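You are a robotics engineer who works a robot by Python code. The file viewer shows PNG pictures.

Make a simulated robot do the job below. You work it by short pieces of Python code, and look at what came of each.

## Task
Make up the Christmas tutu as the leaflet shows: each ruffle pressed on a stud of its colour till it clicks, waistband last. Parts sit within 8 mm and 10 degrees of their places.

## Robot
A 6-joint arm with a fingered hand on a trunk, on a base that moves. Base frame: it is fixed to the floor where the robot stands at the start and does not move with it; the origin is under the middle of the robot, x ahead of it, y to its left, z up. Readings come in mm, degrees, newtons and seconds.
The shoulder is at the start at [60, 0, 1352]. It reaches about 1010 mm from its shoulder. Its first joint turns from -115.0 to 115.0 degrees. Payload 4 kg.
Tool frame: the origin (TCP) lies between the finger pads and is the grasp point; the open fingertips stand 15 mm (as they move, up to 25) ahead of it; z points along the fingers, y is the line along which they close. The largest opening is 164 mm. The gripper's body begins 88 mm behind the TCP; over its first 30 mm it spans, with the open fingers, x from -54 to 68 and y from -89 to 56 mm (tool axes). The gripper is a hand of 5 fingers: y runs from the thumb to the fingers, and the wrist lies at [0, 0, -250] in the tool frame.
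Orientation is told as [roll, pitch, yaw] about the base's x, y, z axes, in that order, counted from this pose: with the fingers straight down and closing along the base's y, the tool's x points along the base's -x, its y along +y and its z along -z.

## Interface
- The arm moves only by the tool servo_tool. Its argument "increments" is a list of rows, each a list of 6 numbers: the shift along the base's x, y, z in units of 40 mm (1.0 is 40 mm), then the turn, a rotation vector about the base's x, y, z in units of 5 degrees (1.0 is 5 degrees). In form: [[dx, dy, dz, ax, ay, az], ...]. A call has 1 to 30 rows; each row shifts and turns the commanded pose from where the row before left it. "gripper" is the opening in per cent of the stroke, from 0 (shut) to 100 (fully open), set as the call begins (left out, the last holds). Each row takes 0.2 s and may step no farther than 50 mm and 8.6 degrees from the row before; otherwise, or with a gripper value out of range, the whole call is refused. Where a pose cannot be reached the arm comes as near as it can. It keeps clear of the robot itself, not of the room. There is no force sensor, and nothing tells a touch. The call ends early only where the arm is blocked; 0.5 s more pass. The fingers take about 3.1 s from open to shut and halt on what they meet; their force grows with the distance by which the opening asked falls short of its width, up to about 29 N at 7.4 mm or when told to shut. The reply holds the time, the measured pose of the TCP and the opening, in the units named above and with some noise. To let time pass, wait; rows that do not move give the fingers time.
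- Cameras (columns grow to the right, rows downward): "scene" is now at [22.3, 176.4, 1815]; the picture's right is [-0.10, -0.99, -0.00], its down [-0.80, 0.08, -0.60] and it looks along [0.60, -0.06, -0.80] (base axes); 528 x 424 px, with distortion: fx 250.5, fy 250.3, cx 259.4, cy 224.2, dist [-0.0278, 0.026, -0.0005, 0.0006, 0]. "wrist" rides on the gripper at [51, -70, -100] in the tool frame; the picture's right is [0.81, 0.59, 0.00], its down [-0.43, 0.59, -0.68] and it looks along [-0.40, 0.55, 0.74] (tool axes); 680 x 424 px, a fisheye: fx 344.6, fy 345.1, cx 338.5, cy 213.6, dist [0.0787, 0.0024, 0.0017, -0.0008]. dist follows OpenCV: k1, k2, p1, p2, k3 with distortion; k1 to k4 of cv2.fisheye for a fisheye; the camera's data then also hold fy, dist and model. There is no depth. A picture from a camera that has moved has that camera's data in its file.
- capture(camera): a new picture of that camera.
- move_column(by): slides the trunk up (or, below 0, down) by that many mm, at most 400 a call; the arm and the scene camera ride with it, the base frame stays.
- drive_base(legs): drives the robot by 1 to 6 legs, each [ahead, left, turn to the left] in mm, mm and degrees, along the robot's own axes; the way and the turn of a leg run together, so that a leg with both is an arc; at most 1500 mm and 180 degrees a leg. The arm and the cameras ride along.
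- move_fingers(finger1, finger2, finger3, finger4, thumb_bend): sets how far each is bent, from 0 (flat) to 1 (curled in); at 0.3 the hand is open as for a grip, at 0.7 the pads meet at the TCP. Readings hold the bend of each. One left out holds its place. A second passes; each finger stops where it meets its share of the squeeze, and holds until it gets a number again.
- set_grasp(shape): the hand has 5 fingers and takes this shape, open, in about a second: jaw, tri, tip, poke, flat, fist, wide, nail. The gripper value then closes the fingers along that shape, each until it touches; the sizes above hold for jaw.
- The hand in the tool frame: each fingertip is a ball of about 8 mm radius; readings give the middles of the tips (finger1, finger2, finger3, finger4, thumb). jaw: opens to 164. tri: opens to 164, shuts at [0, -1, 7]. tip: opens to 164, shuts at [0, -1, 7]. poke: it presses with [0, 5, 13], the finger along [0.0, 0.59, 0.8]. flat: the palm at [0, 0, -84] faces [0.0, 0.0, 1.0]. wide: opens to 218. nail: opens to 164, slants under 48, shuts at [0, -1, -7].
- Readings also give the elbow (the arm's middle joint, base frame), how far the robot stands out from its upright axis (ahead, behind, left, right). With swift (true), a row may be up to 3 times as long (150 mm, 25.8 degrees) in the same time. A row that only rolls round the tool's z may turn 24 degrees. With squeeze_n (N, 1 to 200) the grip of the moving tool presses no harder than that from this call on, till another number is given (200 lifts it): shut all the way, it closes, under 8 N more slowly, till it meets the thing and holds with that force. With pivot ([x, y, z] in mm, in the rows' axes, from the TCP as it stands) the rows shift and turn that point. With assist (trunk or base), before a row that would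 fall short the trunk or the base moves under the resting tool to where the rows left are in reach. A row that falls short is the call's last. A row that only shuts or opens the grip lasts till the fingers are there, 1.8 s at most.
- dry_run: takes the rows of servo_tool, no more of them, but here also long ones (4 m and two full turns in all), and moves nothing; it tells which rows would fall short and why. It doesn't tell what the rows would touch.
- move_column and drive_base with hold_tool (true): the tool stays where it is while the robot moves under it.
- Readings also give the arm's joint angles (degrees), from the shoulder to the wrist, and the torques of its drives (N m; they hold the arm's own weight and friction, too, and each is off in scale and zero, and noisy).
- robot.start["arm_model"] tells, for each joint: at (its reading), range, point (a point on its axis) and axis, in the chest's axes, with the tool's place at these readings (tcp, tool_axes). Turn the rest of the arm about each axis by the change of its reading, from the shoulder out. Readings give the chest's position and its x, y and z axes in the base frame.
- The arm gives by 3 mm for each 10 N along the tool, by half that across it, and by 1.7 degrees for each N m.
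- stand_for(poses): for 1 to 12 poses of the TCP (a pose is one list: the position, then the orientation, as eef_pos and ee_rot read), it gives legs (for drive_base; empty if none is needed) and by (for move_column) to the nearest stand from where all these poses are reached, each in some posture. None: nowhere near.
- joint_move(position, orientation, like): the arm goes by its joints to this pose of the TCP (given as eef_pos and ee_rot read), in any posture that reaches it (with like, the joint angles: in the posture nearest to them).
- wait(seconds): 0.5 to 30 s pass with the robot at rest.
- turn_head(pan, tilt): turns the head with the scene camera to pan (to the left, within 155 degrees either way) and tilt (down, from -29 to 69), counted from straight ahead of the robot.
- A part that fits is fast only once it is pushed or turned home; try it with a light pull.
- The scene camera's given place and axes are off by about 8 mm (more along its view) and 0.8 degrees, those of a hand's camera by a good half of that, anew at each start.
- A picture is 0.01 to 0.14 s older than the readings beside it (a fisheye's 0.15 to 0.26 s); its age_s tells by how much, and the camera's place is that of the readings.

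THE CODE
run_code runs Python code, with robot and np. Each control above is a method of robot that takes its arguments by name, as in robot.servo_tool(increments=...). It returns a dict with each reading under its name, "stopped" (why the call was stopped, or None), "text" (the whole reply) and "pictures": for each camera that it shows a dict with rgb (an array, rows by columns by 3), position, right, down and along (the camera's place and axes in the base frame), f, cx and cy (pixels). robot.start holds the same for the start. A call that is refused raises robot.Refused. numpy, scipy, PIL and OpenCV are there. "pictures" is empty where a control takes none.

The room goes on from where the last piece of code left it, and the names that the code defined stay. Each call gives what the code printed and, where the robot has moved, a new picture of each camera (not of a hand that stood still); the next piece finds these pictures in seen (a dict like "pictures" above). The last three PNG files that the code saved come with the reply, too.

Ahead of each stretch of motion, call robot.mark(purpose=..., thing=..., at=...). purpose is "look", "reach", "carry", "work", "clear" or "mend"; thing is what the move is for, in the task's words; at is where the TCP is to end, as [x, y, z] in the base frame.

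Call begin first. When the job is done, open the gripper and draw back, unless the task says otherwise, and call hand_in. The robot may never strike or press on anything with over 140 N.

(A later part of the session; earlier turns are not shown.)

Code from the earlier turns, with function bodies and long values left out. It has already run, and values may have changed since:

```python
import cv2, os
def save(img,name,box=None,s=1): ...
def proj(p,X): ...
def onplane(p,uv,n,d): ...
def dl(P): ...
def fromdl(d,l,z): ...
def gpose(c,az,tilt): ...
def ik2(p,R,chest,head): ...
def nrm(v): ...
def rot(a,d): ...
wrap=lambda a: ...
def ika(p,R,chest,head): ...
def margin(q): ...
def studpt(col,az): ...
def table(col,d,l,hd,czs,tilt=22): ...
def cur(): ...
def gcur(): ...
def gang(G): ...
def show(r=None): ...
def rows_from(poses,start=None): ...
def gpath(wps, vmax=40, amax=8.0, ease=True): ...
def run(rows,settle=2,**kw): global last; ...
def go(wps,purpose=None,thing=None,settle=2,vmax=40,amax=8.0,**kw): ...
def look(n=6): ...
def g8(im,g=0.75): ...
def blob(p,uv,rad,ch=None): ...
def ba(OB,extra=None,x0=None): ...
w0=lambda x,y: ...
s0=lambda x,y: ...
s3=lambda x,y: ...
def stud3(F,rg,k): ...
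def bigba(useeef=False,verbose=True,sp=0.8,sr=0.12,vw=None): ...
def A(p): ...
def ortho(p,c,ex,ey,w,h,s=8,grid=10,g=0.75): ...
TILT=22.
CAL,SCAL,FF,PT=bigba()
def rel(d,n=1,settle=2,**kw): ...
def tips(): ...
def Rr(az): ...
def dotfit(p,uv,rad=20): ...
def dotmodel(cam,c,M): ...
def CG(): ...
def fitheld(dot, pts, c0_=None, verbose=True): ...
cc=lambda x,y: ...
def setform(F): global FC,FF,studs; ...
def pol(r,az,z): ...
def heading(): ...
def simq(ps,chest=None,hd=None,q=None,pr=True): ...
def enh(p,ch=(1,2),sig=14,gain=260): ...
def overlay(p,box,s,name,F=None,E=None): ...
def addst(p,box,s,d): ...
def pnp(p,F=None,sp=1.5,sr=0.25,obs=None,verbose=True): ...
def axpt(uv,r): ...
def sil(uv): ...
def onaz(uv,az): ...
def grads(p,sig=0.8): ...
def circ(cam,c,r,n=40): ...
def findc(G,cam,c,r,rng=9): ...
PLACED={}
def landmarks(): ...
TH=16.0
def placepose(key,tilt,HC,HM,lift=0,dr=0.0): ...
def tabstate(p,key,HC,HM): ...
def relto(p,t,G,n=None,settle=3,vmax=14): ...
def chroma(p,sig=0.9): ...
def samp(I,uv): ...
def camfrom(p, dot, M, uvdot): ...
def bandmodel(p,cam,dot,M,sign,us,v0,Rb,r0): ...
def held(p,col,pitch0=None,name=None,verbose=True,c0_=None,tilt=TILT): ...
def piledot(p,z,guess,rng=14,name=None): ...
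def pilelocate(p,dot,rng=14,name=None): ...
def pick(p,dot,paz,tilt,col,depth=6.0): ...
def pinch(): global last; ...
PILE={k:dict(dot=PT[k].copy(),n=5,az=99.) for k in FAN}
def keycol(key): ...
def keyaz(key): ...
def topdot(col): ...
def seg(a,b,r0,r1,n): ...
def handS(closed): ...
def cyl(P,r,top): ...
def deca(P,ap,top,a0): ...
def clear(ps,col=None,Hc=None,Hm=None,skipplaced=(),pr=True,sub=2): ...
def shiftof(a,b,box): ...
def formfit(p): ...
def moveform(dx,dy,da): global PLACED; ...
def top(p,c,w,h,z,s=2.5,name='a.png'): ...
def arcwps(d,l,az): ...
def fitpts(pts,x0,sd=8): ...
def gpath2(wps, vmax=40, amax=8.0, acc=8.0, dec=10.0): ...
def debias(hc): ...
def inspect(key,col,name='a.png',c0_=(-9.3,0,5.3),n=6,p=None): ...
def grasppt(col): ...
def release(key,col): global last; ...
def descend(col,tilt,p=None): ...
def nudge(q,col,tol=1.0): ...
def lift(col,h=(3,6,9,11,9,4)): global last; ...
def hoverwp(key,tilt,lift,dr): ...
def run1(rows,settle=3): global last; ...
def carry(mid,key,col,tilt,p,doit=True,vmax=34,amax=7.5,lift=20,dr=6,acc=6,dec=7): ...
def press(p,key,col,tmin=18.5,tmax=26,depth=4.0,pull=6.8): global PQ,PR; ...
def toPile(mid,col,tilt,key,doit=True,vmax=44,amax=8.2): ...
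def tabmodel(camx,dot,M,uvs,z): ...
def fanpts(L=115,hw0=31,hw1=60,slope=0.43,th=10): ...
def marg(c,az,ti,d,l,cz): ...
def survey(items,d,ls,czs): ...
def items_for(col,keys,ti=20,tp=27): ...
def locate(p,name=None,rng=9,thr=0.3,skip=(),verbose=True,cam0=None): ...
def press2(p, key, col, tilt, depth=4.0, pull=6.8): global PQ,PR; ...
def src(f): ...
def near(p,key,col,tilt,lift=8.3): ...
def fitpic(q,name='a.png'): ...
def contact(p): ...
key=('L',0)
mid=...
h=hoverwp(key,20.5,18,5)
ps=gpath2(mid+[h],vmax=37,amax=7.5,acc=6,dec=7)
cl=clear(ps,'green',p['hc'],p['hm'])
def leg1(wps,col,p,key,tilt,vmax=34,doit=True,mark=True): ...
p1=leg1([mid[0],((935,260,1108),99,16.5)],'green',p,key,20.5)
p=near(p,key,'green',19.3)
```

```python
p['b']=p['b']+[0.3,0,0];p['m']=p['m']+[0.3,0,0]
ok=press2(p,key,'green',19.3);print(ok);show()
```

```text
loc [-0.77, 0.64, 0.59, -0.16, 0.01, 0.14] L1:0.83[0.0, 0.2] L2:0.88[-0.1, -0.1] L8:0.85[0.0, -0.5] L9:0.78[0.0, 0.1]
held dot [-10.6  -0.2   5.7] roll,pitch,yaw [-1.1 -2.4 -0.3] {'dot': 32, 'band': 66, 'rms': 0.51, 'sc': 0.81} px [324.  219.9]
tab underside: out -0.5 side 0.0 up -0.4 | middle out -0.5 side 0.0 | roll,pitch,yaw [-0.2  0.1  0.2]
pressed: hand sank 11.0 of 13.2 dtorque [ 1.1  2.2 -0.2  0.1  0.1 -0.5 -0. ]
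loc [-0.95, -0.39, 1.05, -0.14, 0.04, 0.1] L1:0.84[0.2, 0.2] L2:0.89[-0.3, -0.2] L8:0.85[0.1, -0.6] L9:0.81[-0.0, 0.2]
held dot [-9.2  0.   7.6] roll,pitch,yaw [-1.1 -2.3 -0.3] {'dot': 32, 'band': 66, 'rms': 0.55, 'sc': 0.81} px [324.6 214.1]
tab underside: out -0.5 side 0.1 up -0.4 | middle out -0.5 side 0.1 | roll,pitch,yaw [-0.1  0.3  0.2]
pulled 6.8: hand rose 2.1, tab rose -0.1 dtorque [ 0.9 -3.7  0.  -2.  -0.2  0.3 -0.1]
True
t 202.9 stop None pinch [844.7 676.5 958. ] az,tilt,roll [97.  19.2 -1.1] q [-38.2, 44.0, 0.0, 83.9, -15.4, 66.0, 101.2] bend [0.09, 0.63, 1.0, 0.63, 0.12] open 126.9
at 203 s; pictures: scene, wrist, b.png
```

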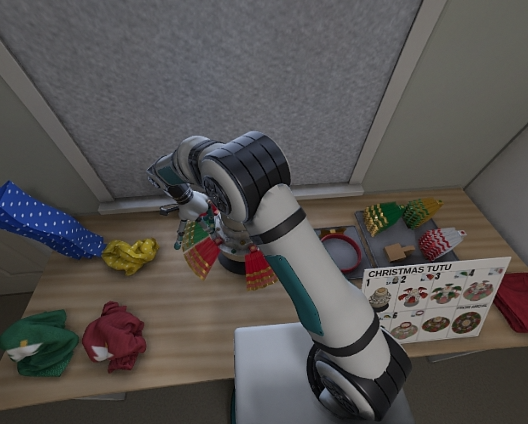

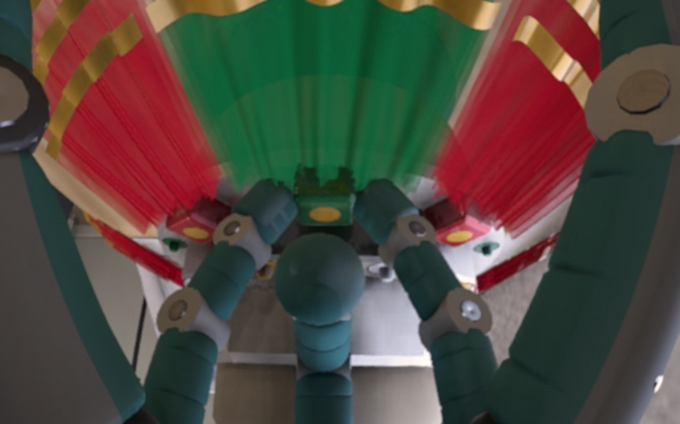

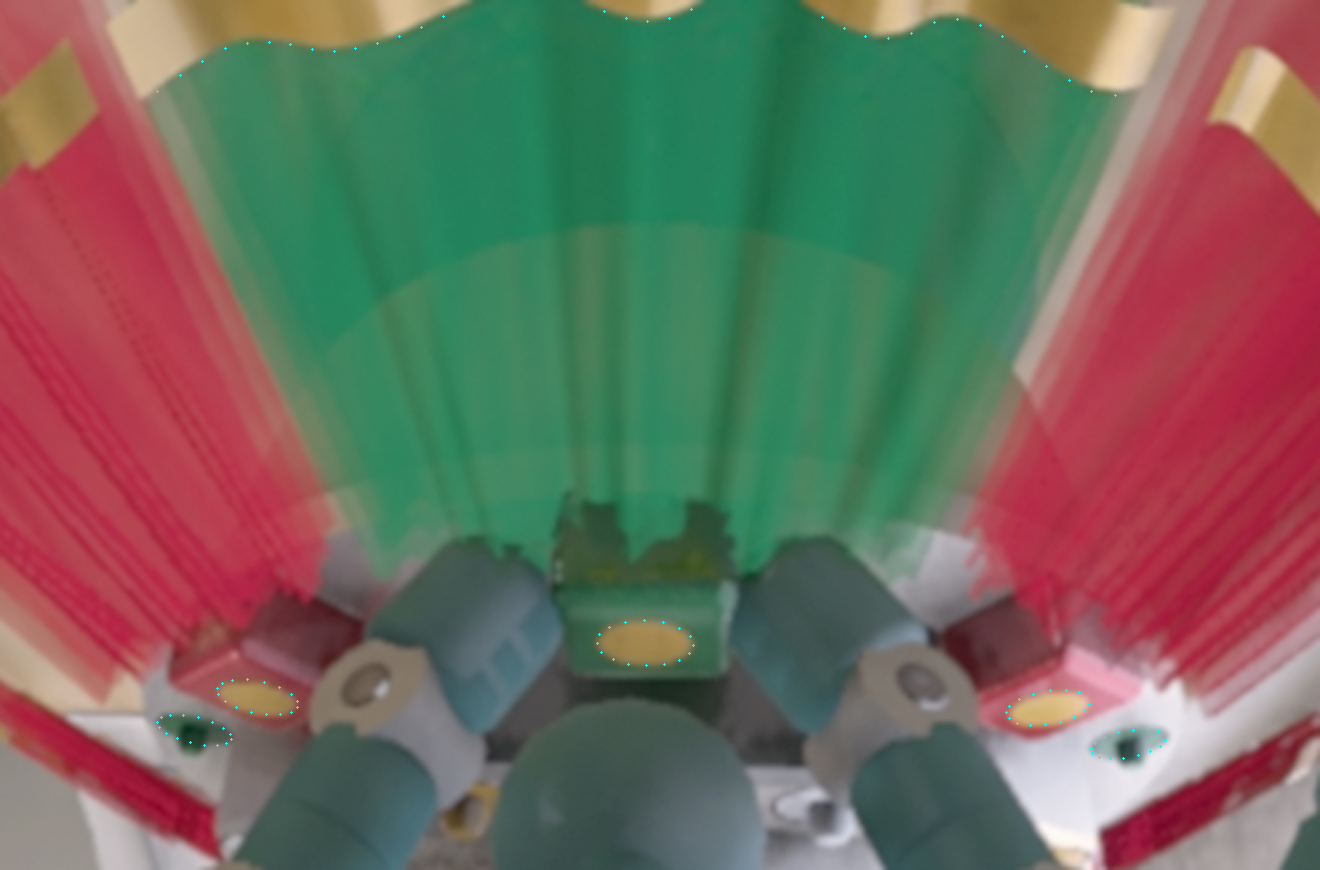

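```python
PILE['green']['dot']=PILE['green']['dot']+[-1.8,0.8,0.3]
mid=[(pol(121,97.4,1048),97.4,17),(pol(62,101,1098),98,13),((885,450,1100),98.5,14),((950,200,1060),99,20),((1008,10,975),99,26)]
PLACED[key]=stud3(FF,*key)+[0,0,TH-0.5]
toPile(mid,'green',27,key,doit=False,vmax=47)
release(key,'green')
ps=toPile(mid,'green',27,key,vmax=47)
q=descend('green',27);fitpic(q);show()
```

```text
rows 23 min [-38.7  15.9  76.3 -35.4  41.8  47.1] max [ 31.   52.7 106.  -11.5  73.2 101.9] end [ 31.   52.7  76.3 -35.4  41.8  47.1] margin 7.8 maxstep [5.  6.6 5.8 2.2 2.9 4.3]
clear: hand/placed 10@0.5 hand/piles 20@23.0 hand/form 5@0.5 of 23
rows 23 min [-38.7  16.   76.3 -35.4  41.8  47.1] max [ 31.   52.7 105.9 -11.4  73.2 101.8] end [ 31.   52.7  76.3 -35.4  41.8  47.1] margin 7.8 maxstep [5.  6.6 5.8 2.2 2.9 4.3]
clear: hand/placed 10@0.5 hand/piles 20@23.0 hand/form 5@0.5 of 23
t 210.4 stop None pinch [1021.1  -48.4  926.9] az,tilt,roll [98.8 27.1  0.3] q [30.7, 51.6, 0.0, 77.7, -36.0, 41.3, 48.4] bend [0.09, 0.6, 1.0, 0.6, 0.12] open 126.9
pile dot score 0.86 px [328.1 161. ] shift [-0.4 -0.3  0.4]
held dot [-12.4  -0.5   3.7] roll,pitch,yaw [-0.3  3.9 -0.3] {'dot': 32, 'band': 66, 'rms': 0.75, 'sc': 0.72} px [323.3 226.9]
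pinch point on the tab: out 3.3 side 0.9 down 5.6
t 211.6 stop None pinch [1021.9  -47.2  895.1] az,tilt,roll [99.1 27.  -0. ] q [30.7, 54.8, 0.0, 76.7, -37.1, 39.7, 49.6] bend [0.09, 0.6, 1.0, 0.6, 0.12] open 126.9
at 212 s; pictures: scene, wrist, a.png
```

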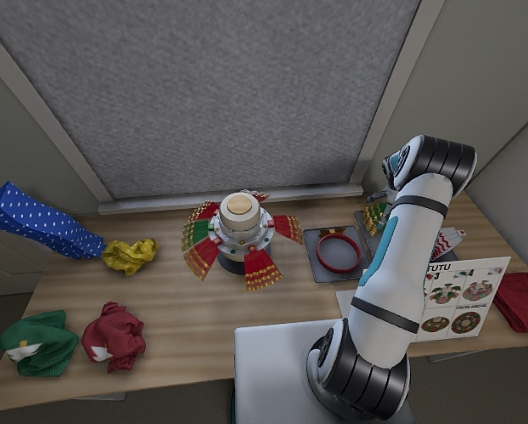

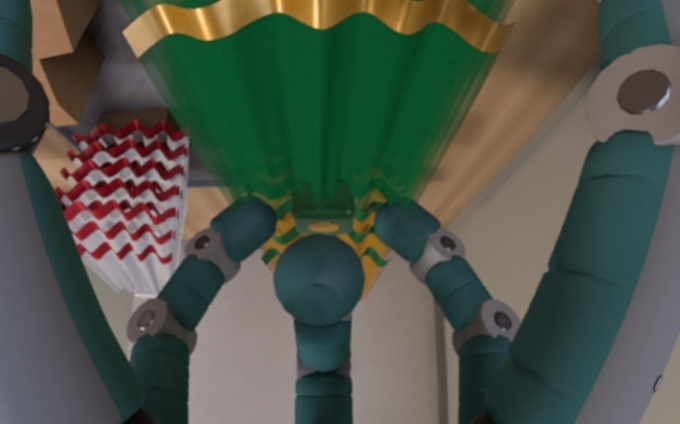

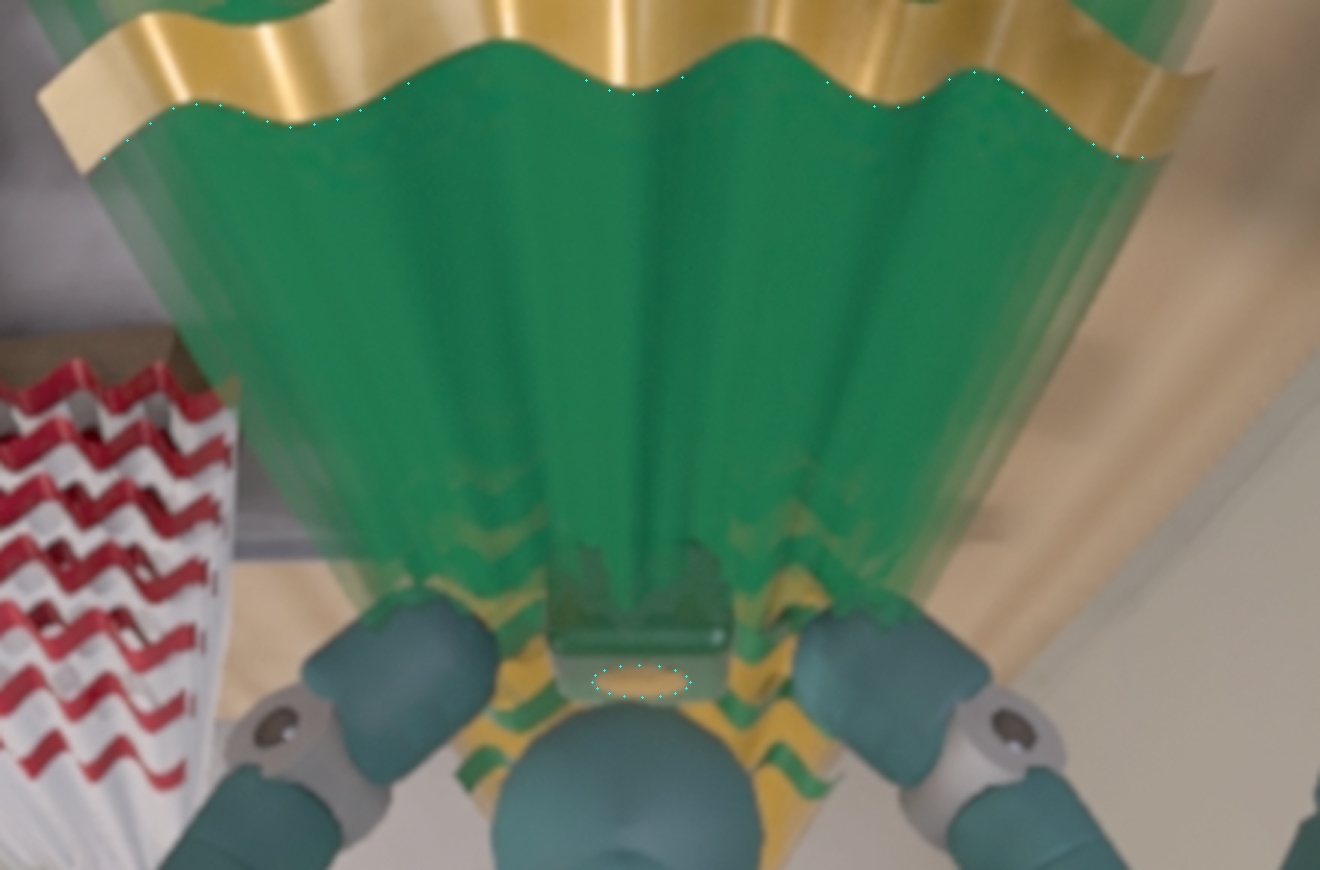

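```python
nudge(q,'green')
p=lift('green');contact(p);fitpic(p);show()
key=('L',2)
mid=[((1000,45,1005),104,24),((890,250,1040),125,18),((768,430,1045),148,15),((728,540,1025),163,17),(pol(124,170,1000),168.5,19.5)]
carry(mid,key,'green',20,p,doit=False,lift=18,dr=5,vmax=34)
```

```text
pinch [[-5.2, 16.7, 11.2], [-5.6, -17.7, 11.4]] [0.09, 0.63, 1.0, 0.63, 0.12]
held dot [-10.4   0.    7.1] roll,pitch,yaw [ 0.4 -0.1 -1.2] {'dot': 32, 'band': 66, 'rms': 0.4, 'sc': 0.74} px [324.7 217.3]
fingertip middles on the tab: out 3.6 side 0.1 down 6.0; level at tilt 21.9
t 215.2 stop None pinch [1021.5  -45.7  938.6] az,tilt,roll [99.1 27.  -0.2] q [30.7, 50.5, 0.0, 77.6, -34.9, 42.5, 46.7] bend [0.09, 0.63, 1.0, 0.63, 0.12] open 126.9
rows 28 min [-42.8  -3.8  77.6 -37.2  29.3  35.6] max [ 30.3  50.5 138.9 -20.2  44.2  56.1] end [-41.4  13.7 132.  -37.2  29.3  56.1] margin 8.1 maxstep [5.6 4.  4.8 3.3 2.7 3.1]
clear: hand/placed 20@28.0 hand/form 12@28.0 ruffle/placed 15@28.0 ruffle/piles 32@0.5 ruffle/form 6@28.0 of 28
at 215 s; pictures: scene, wrist, a.png
```

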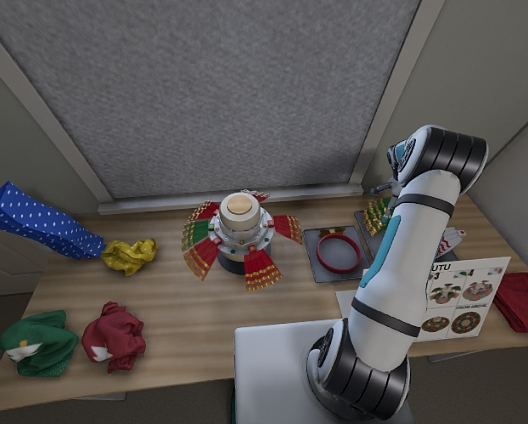

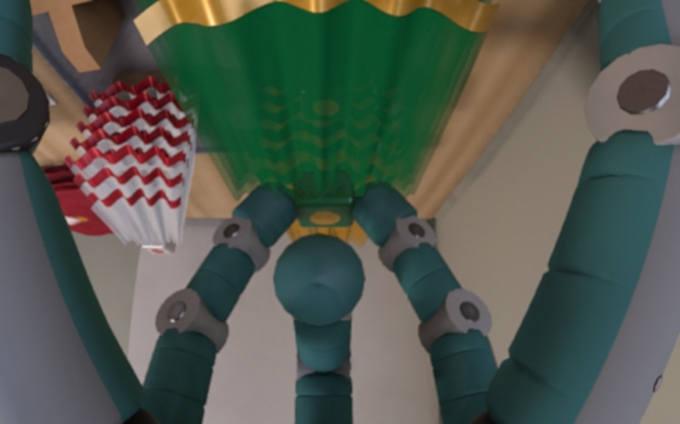

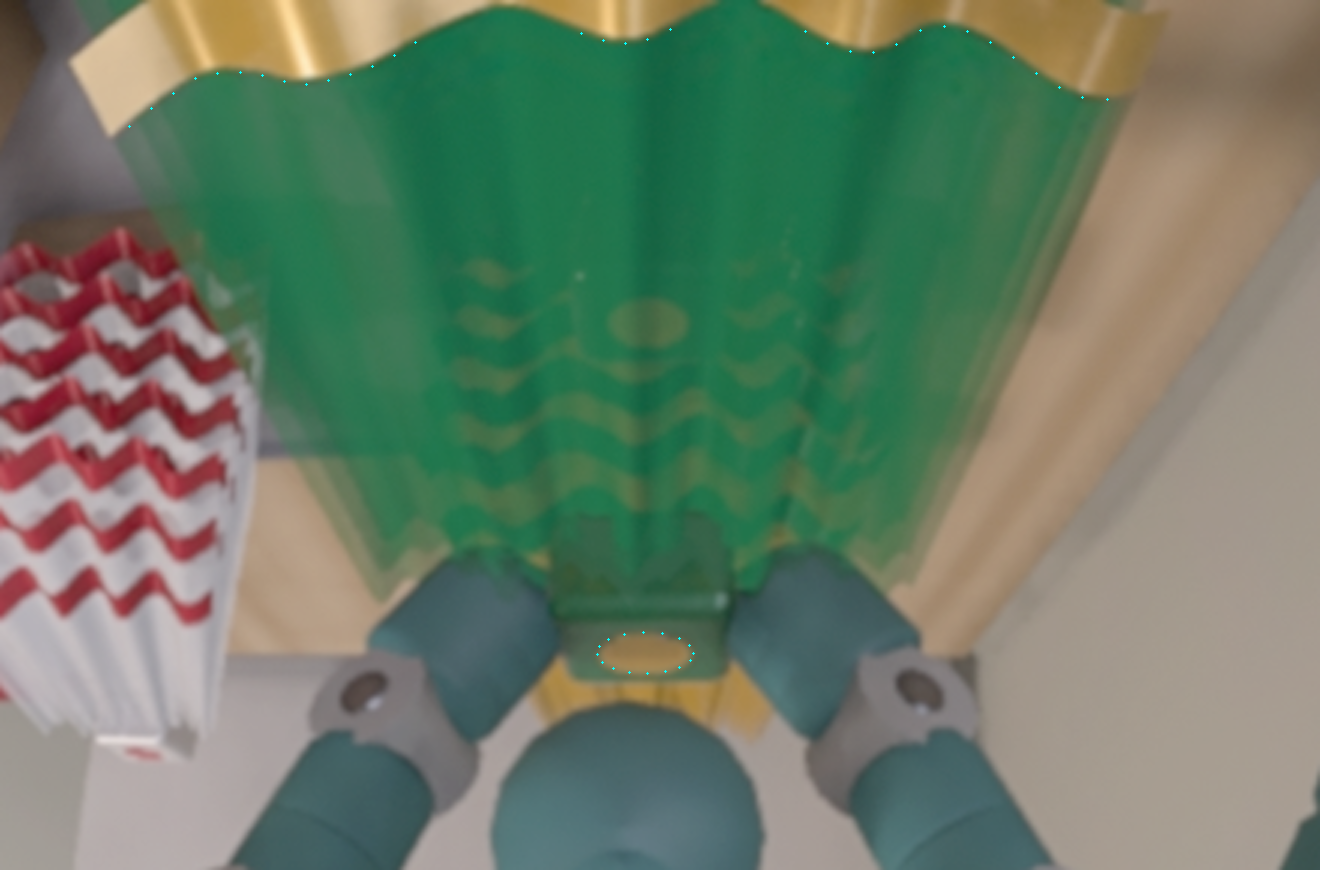

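```python
def level(p): return TILT+p['hx'][4]
def placeit(p,key,col,tmin=16,tmax=21.5):
    # from the hover: line up just above the peg
    contact(p);assert p['hq']['band']>40 and p['lq'][1]>=2 and abs(level(p)-20)<7,(p['hq'],p['lq'])
    return near(p,key,col,float(np.clip(level(p),tmin,tmax)))
p=carry(mid,key,'green',20,p,lift=18,dr=5,vmax=34)
p=placeit(p,key,'green');show()
```

```text
rows 28 min [-42.8  -3.8  77.6 -37.2  29.3  35.6] max [ 30.3  50.5 138.9 -20.2  44.2  56.1] end [-41.4  13.7 132.  -37.2  29.3  56.1] margin 8.1 maxstep [5.6 4.  4.8 3.3 2.7 3.1]
clear: hand/placed 20@28.0 hand/form 12@28.0 ruffle/placed 15@28.0 ruffle/piles 32@0.5 ruffle/form 6@28.0 of 28
t 222.3 stop None pinch [750.4 589.5 975.1] az,tilt,roll [169.2  19.7  -0.1] q [-40.9, 13.1, 0.0, 132.3, -36.6, 29.4, 55.2] bend [0.09, 0.63, 1.0, 0.63, 0.12] open 126.9
loc [0.98, -0.47, 1.17, 0.02, -0.01, -0.13] L0:0.62[1.1, 0.6] L1:0.64[-0.5, 0.1] L2:0.62[-0.1, -0.6] L3:0.56[1.2, 1.8] L4:0.83[-0.1, -0.2]
held dot [-10.4   0.2   6.6] roll,pitch,yaw [ 0.1 -2.1 -1.3] {'dot': 32, 'band': 66, 'rms': 0.45, 'sc': 0.78} px [325. 218.]
tab underside: out 1.9 side -2.2 up 17.3 | middle out 1.9 side -2.1 | roll,pitch,yaw [ 0.4  0.1 -1.1]
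fingertip middles on the tab: out 3.6 side -0.1 down 6.3; level at tilt 19.9
loc [0.45, -0.01, 2.17, -0.03, 0.01, -0.1] L0:0.62[0.6, 0.3] L1:0.62[-0.3, -0.0] L3:0.52[1.7, 1.5] L4:0.72[-0.4, -0.6]
held dot [-10.3   0.1   6.5] roll,pitch,yaw [ 0.4 -2.3 -1.1] {'dot': 32, 'band': 66, 'rms': 0.47, 'sc': 0.78} px [325.  218.2]
tab underside: out -1.1 side -0.2 up 8.1 | middle out -1.0 side -0.3 | roll,pitch,yaw [-0.1 -0.3 -0.1]
t 223.3 stop None pinch [753.2 589.9 965.1] az,tilt,roll [168.3  20.    0.6] q [-40.7, 14.6, 0.0, 132.2, -38.4, 27.8, 58.1] bend [0.09, 0.63, 1.0, 0.63, 0.12] open 126.9
at 223 s; pictures: scene, wrist, a.png
```

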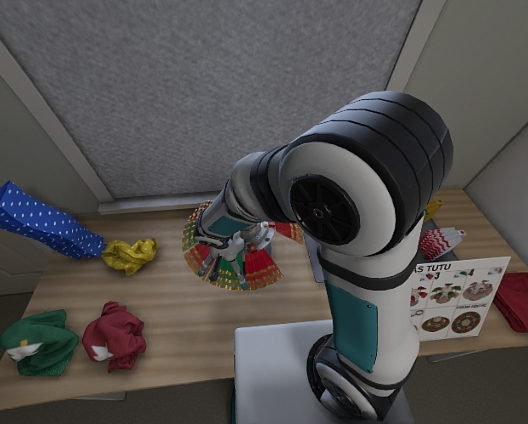

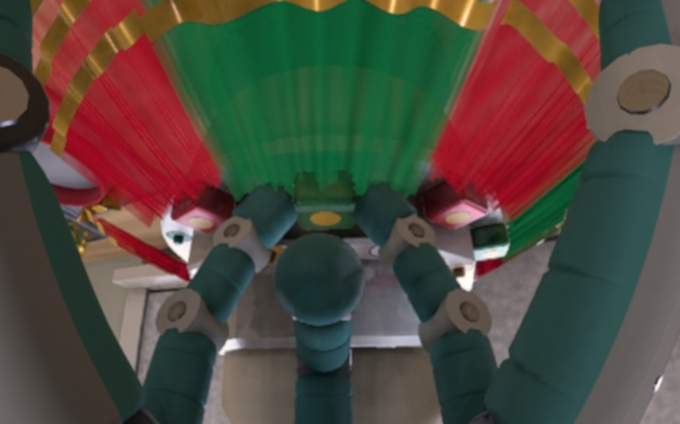

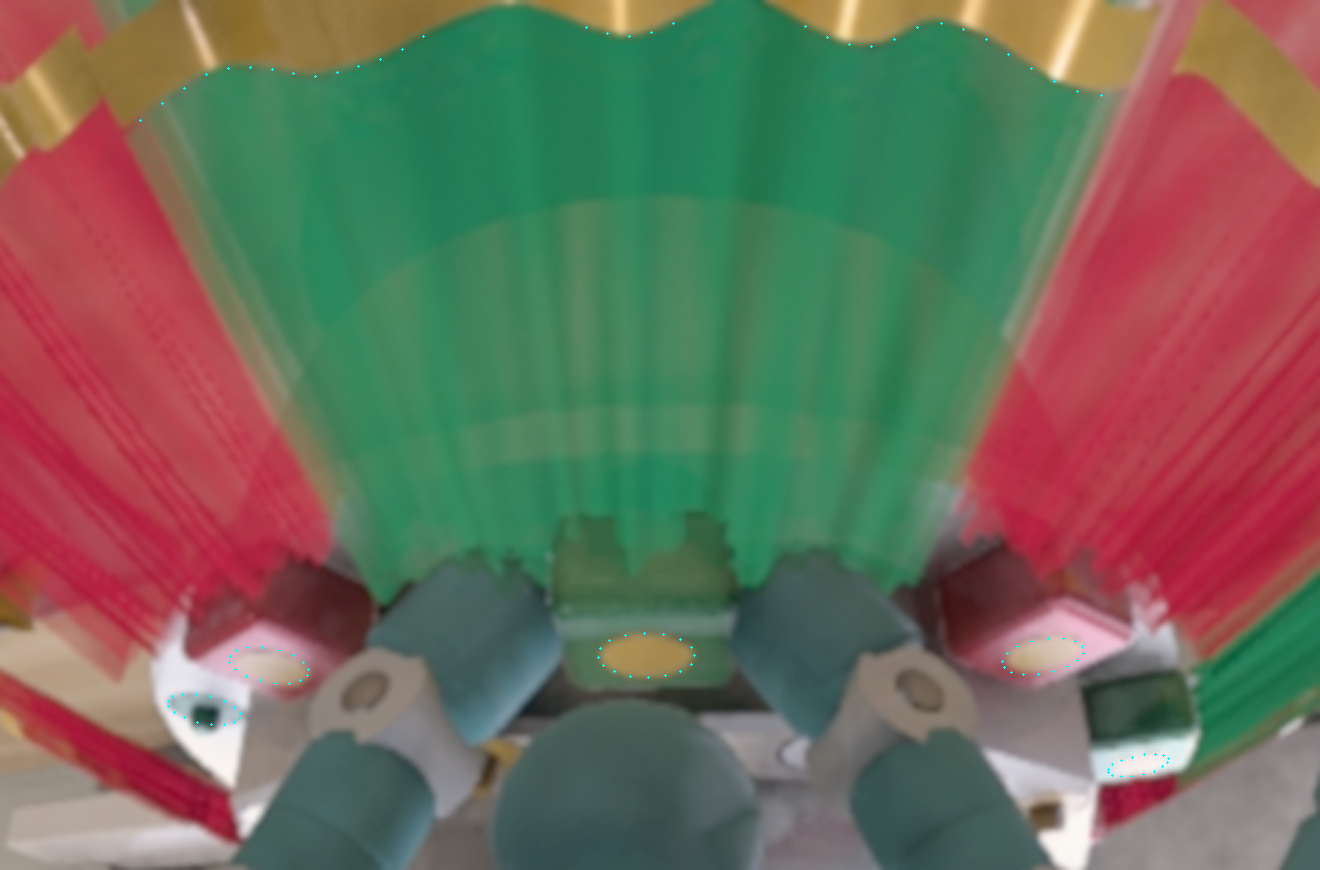

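```python
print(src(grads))
pp=look(12);pp=inspect(key,'green',None,c0_=p['hx'][:3],p=pp)
def patches(p,keys,name='a.png',ch=None):
    LM=landmarks();a=p['rgb'].astype(np.float32);rows=[]
    for mode in (0,1):
        ims=[]
        for k in keys:
            c,r=LM[k];u=proj(p['cam'],c)[0];x0,y0=int(u[0])-22,int(u[1])-14
            t=a[y0:y0+28,x0:x0+44]
            if mode: t=t[...,1]-t[...,2];t=np.dstack([t]*3)
            t=(t-np.percentile(t,3))/(np.percentile(t,99)-np.percentile(t,3))
            im=cv2.resize((np.clip(t,0,1)*255).astype(np.uint8),None,fx=8,fy=8,interpolation=cv2.INTER_CUBIC)
            for q_ in circ(p['cam'],c,r,20)[0]: cv2.circle(im,tuple(int(round(v)) for v in (q_-[x0,y0]+.5)*8-.5),2,(255,0,255),-1)
            ims.append(im)
        rows.append(np.hstack(ims))
    save(np.vstack(rows),name)
patches(pp,[('L',4),('L',3),('L',1),('L',0)])
```

```text
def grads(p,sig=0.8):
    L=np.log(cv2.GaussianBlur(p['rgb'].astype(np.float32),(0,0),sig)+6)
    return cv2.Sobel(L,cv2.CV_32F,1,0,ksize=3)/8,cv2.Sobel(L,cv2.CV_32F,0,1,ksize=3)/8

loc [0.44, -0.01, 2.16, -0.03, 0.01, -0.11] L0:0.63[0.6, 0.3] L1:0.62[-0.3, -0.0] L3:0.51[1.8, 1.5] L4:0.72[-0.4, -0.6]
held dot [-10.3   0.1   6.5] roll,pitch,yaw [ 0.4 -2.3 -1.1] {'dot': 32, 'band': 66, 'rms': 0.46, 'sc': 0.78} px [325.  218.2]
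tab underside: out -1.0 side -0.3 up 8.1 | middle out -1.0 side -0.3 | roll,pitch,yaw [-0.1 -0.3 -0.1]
at 223 s; pictures: a.png
```

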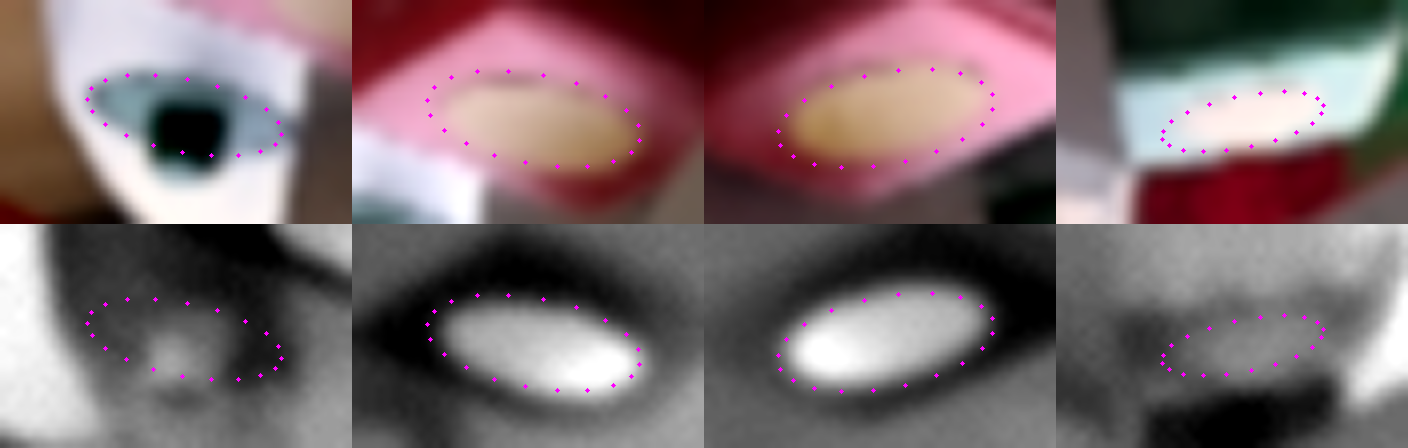

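```python
CHW={'red':[0,1,-1],'green':[1,0,-1],'white':[1,-1,0],'gold':[-1,1,0]}
def finddot(p,cam,c,r,col,rng=9):
    if 'ch' not in p: p['ch']={}
    if col not in p['ch']: p['ch'][col]=cv2.GaussianBlur(p['rgb'].astype(np.float32)@np.array(CHW[col],np.float32),(0,0),0.6)
    I=p['ch'][col];uv,nn=circ(cam,c,r);nn=nn*-np.sign(((uv-uv.mean(0))*nn).sum())
    def score(sh):
        P=uv[None]+sh[:,None];f=lambda Q:cv2.remap(I,Q[...,0].astype(np.float32),Q[...,1].astype(np.float32),cv2.INTER_CUBIC)
        g=f(P+nn*1.2)-f(P-nn*1.2);return (g/(np.abs(g)+6)).mean(1)
    s=np.arange(-rng,rng+.01,0.5);sh=np.array(np.meshgrid(s,s)).reshape(2,-1).T;sc=score(sh);b=sh[sc.argmax()]
    s=np.arange(-1.5,1.51,0.1);sh=b+np.array(np.meshgrid(s,s)).reshape(2,-1).T;sc=score(sh);w=np.maximum(sc-0.9*sc.max(),0)+1e-9;b=(sh*w[:,None]).sum(0)/w.sum()
    return proj(cam,c)[0]+b,sc.max(),uv+b
_s=src(locate).replace("u,s,cont=findc(G,cam,c,r,rng if it==0 else 1.5)","""u,s,cont=findc(G,cam,c,r,rng if it==0 else 2.0)
            if key in PLACED and s<0.78:
                u2,s2,c2=finddot(p,cam,c,r,keycol(key),rng if it==0 else 2.0);s2=min(0.85,s2+0.15)
                if s2>s: u,s,cont=u2,s2,c2""")
LOC_SRC=_s;locate_old=locate;exec(_s)
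pp=inspect(key,'green',None,c0_=p['hx'][:3],p=pp);patches(pp,[('L',4),('L',3),('L',1),('L',0)])
```

```text
loc [0.1, -0.13, 1.85, -0.18, 0.03, 0.18] L0:0.81[0.2, -0.5] L1:0.85[-0.1, 0.1] L3:0.85[0.1, 0.6] L4:0.72[-1.0, -0.7]
held dot [-10.3   0.1   6.5] roll,pitch,yaw [ 0.4 -2.3 -1.1] {'dot': 32, 'band': 66, 'rms': 0.46, 'sc': 0.78} px [325.  218.2]
tab underside: out -0.9 side -0.5 up 8.4 | middle out -0.8 side -0.5 | roll,pitch,yaw [-0.4 -0.5  0. ]
at 223 s; pictures: a.png
```

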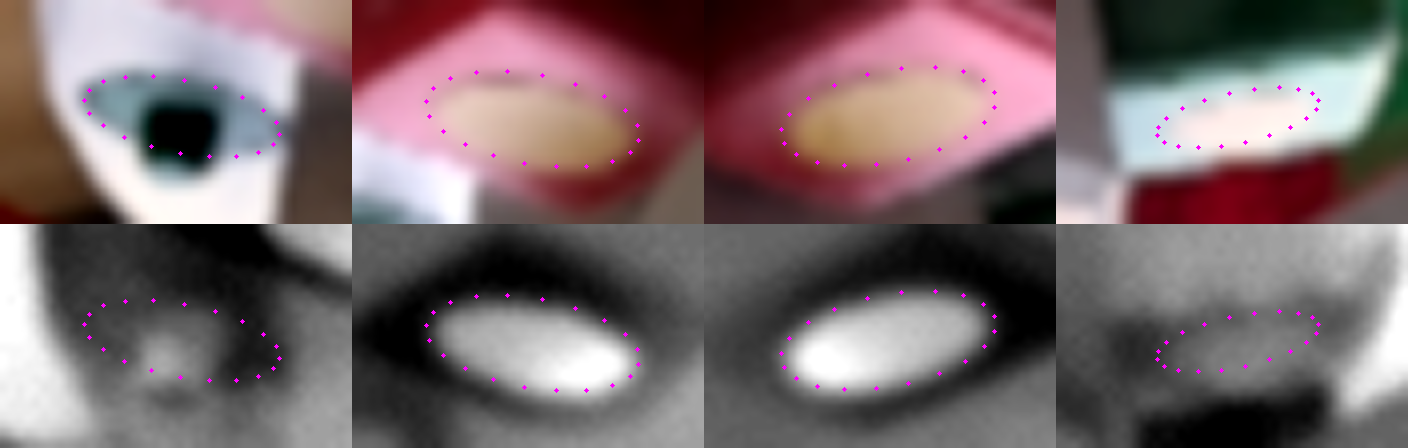

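```python
p=pp
ok=press2(p,key,'green',20);print(ok);show()
```

```text
loc [-1.15, -0.12, 0.8, -0.05, 0.05, 0.08] L1:0.85[0.0, -0.1] L3:0.85[0.1, 0.8] L4:0.69[-0.4, -0.5]
held dot [-11.6  -0.2   5.5] roll,pitch,yaw [ 0.5 -1.8 -1. ] {'dot': 32, 'band': 66, 'rms': 0.37, 'sc': 0.75} px [324.2 222.2]
tab underside: out -0.4 side -0.1 up -0.4 | middle out -0.4 side -0.1 | roll,pitch,yaw [-0.2  0.1 -0.1]
pressed: hand sank 10.2 of 12.4 dtorque [ 0.3  2.6 -0.3  0.   0.3 -0.4  0. ]
loc [-0.1, -0.43, 0.71, -0.11, 0.03, 0.13] L0:0.68[0.4, -0.7] L1:0.85[-0.1, 0.1] L3:0.85[0.2, 0.4] L4:0.69[-0.6, -0.9]
held dot [-10.3  -0.1   7.6] roll,pitch,yaw [ 0.4 -1.9 -1.1] {'dot': 32, 'band': 66, 'rms': 0.42, 'sc': 0.77} px [324.5 216.1]
tab underside: out -0.6 side 0.0 up -0.5 | middle out -0.6 side -0.0 | roll,pitch,yaw [-0.4  0.2 -0. ]
pulled 6.8: hand rose 2.4, tab rose -0.1 dtorque [ 1.  -2.2 -0.2 -2.2 -0.1 -0.1  0. ]
True
t 226.1 stop None pinch [751.4 591.1 958.2] az,tilt,roll [168.3  19.8   0.6] q [-40.7, 15.7, 0.0, 132.2, -39.6, 27.0, 59.5] bend [0.09, 0.63, 1.0, 0.63, 0.12] open 126.9
at 226 s; pictures: scene, wrist, b.png
```

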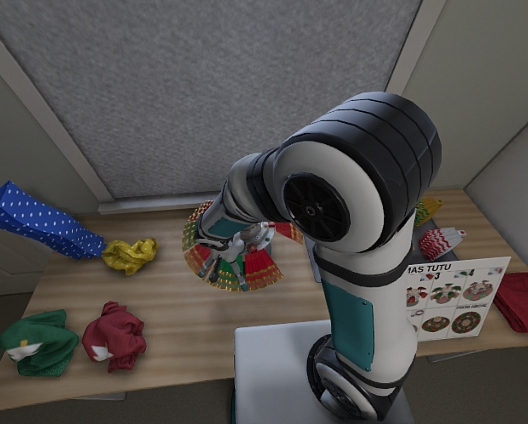

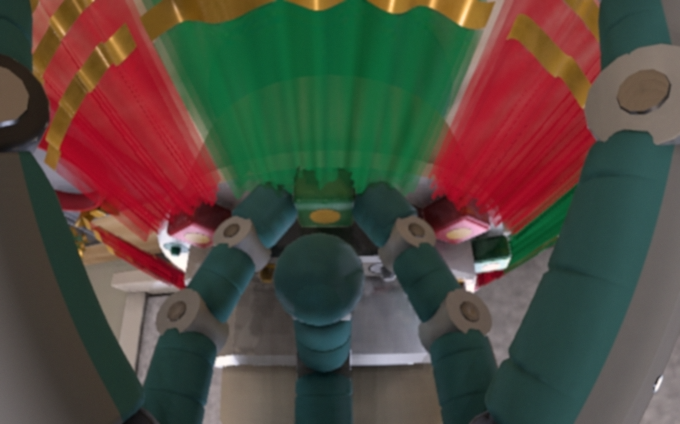

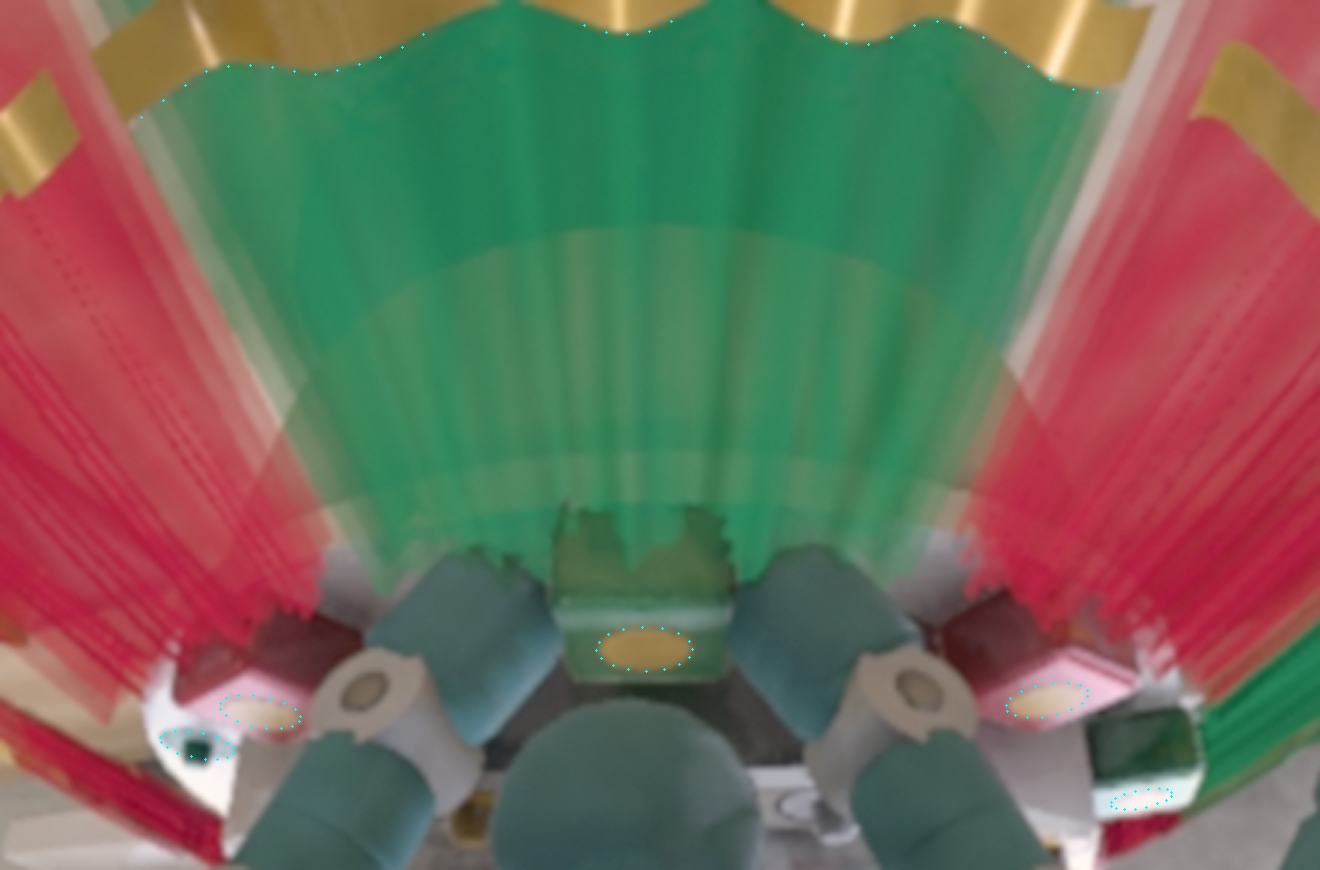

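```python
mid=[(pol(124,178,1020),166,18),((775,440,1035),148,16),((890,250,1025),125,19),((1003,30,965),103,25.5)]
PLACED[key]=stud3(FF,*key)+[0,0,TH-0.5]
toPile(mid,'green',27,key,doit=False,vmax=46)
release(key,'green')
ps=toPile(mid,'green',27,key,vmax=46)
q=descend('green',27);fitpic(q);show()
```

```text
rows 21 min [-41.   -0.9  75.7 -38.5  28.7  38.9] max [ 30.9  54.4 137.1 -22.8  41.3  58.2] end [ 30.9  54.4  75.7 -36.1  41.   48.1] margin 9.9 maxstep [6.8 5.7 6.4 6.9 4.3 5.7]
clear: hand/placed 9@0.5 hand/piles 20@21.0 hand/form 7@0.5 of 21
rows 21 min [-41.   -0.8  75.6 -38.3  29.   38.9] max [ 30.9  54.4 137.  -22.8  41.3  57.8] end [ 30.9  54.4  75.6 -36.1  41.   48.1] margin 10.0 maxstep [6.8 5.7 6.4 6.9 4.1 5.6]
clear: hand/placed 10@0.5 hand/piles 20@21.0 hand/form 6@0.5 of 21
t 233.0 stop None pinch [1022.5  -48.2  909.6] az,tilt,roll [99.  26.8 -0.1] q [30.8, 53.6, 0.0, 76.7, -36.2, 40.7, 48.4] bend [0.09, 0.6, 1.0, 0.6, 0.12] open 126.9
pile dot score 0.86 px [325.7 160.3] shift [-0.9 -1.   1.5]
held dot [-11.7   1.    3.2] roll,pitch,yaw [-0.5  3.8 -0.6] {'dot': 32, 'band': 66, 'rms': 0.65, 'sc': 0.73} px [327.  226.4]
pinch point on the tab: out 2.4 side -0.6 down 5.7
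t 234.5 stop None pinch [1022.1  -48.   880.5] az,tilt,roll [99.  26.8 -0.1] q [30.8, 56.5, 0.0, 76.1, -37.8, 38.9, 50.6] bend [0.09, 0.6, 1.0, 0.6, 0.12] open 126.9
at 235 s; pictures: scene, wrist, a.png
```

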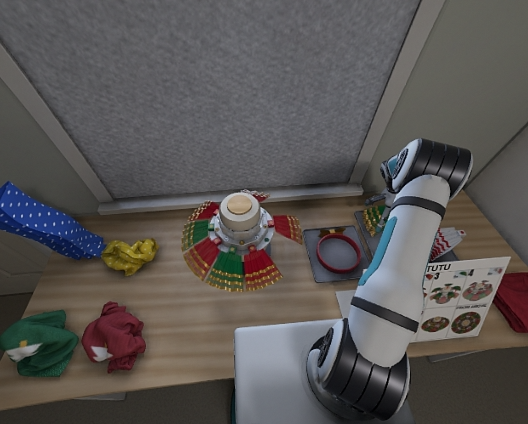

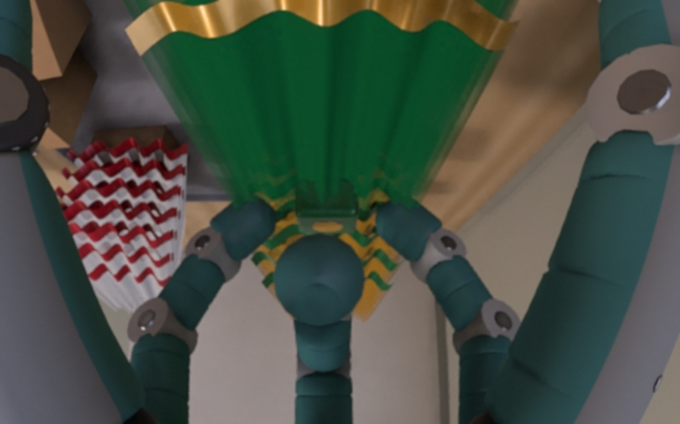

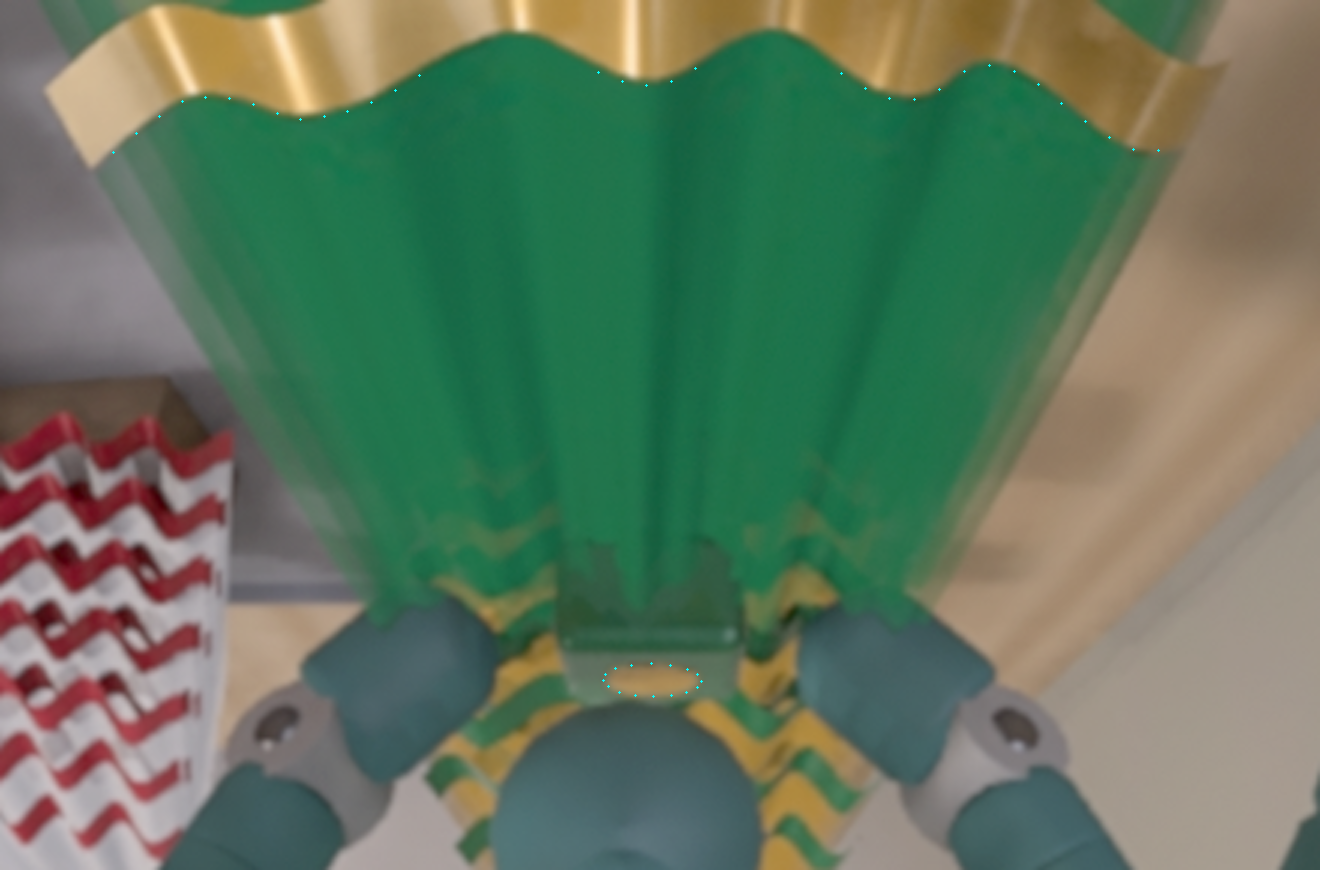

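```python
nudge(q,'green')
p=lift('green');contact(p);fitpic(p);show()
key=('L',4)
mid=[((1003,15,985),114,24),((940,170,1010),163,20),((852,345,1012),215,18),(pol(132,243,998),238,19)]
carry(mid,key,'green',20,p,doit=False,lift=18,dr=5,vmax=34)
```

```text
pinch [[-5.5, 18.1, 11.0], [-5.6, -17.3, 10.8]] [0.09, 0.63, 1.0, 0.63, 0.12]
held dot [-9.9  0.2  6.1] roll,pitch,yaw [-1.1  0.2  2.7] {'dot': 32, 'band': 66, 'rms': 0.36, 'sc': 0.73} px [325.1 218. ]
fingertip middles on the tab: out 2.7 side -0.4 down 6.7; level at tilt 22.2
t 238.1 stop None pinch [1021.7  -48.3  922.5] az,tilt,roll [98.9 26.8 -0.1] q [30.7, 52.2, 0.0, 77.2, -35.5, 41.5, 47.6] bend [0.09, 0.63, 1.0, 0.63, 0.12] open 126.9
rows 26 min [  -3.7    4.3   77.3  -35.2   23.8 -119.4] max [ 30.6  51.9 137.7  38.3  41.5  46.9] end [  -3.7   10.8  136.    38.3   24.9 -119.4] margin 9.3 maxstep [ 3.7  4.5  5.8  5.4  3.1 11. ]
clear: hand/placed 20@26.0 hand/form 12@26.0 ruffle/placed 16@26.0 ruffle/piles 32@0.5 ruffle/form 7@26.0 of 26
at 238 s; pictures: scene, wrist, a.png
```

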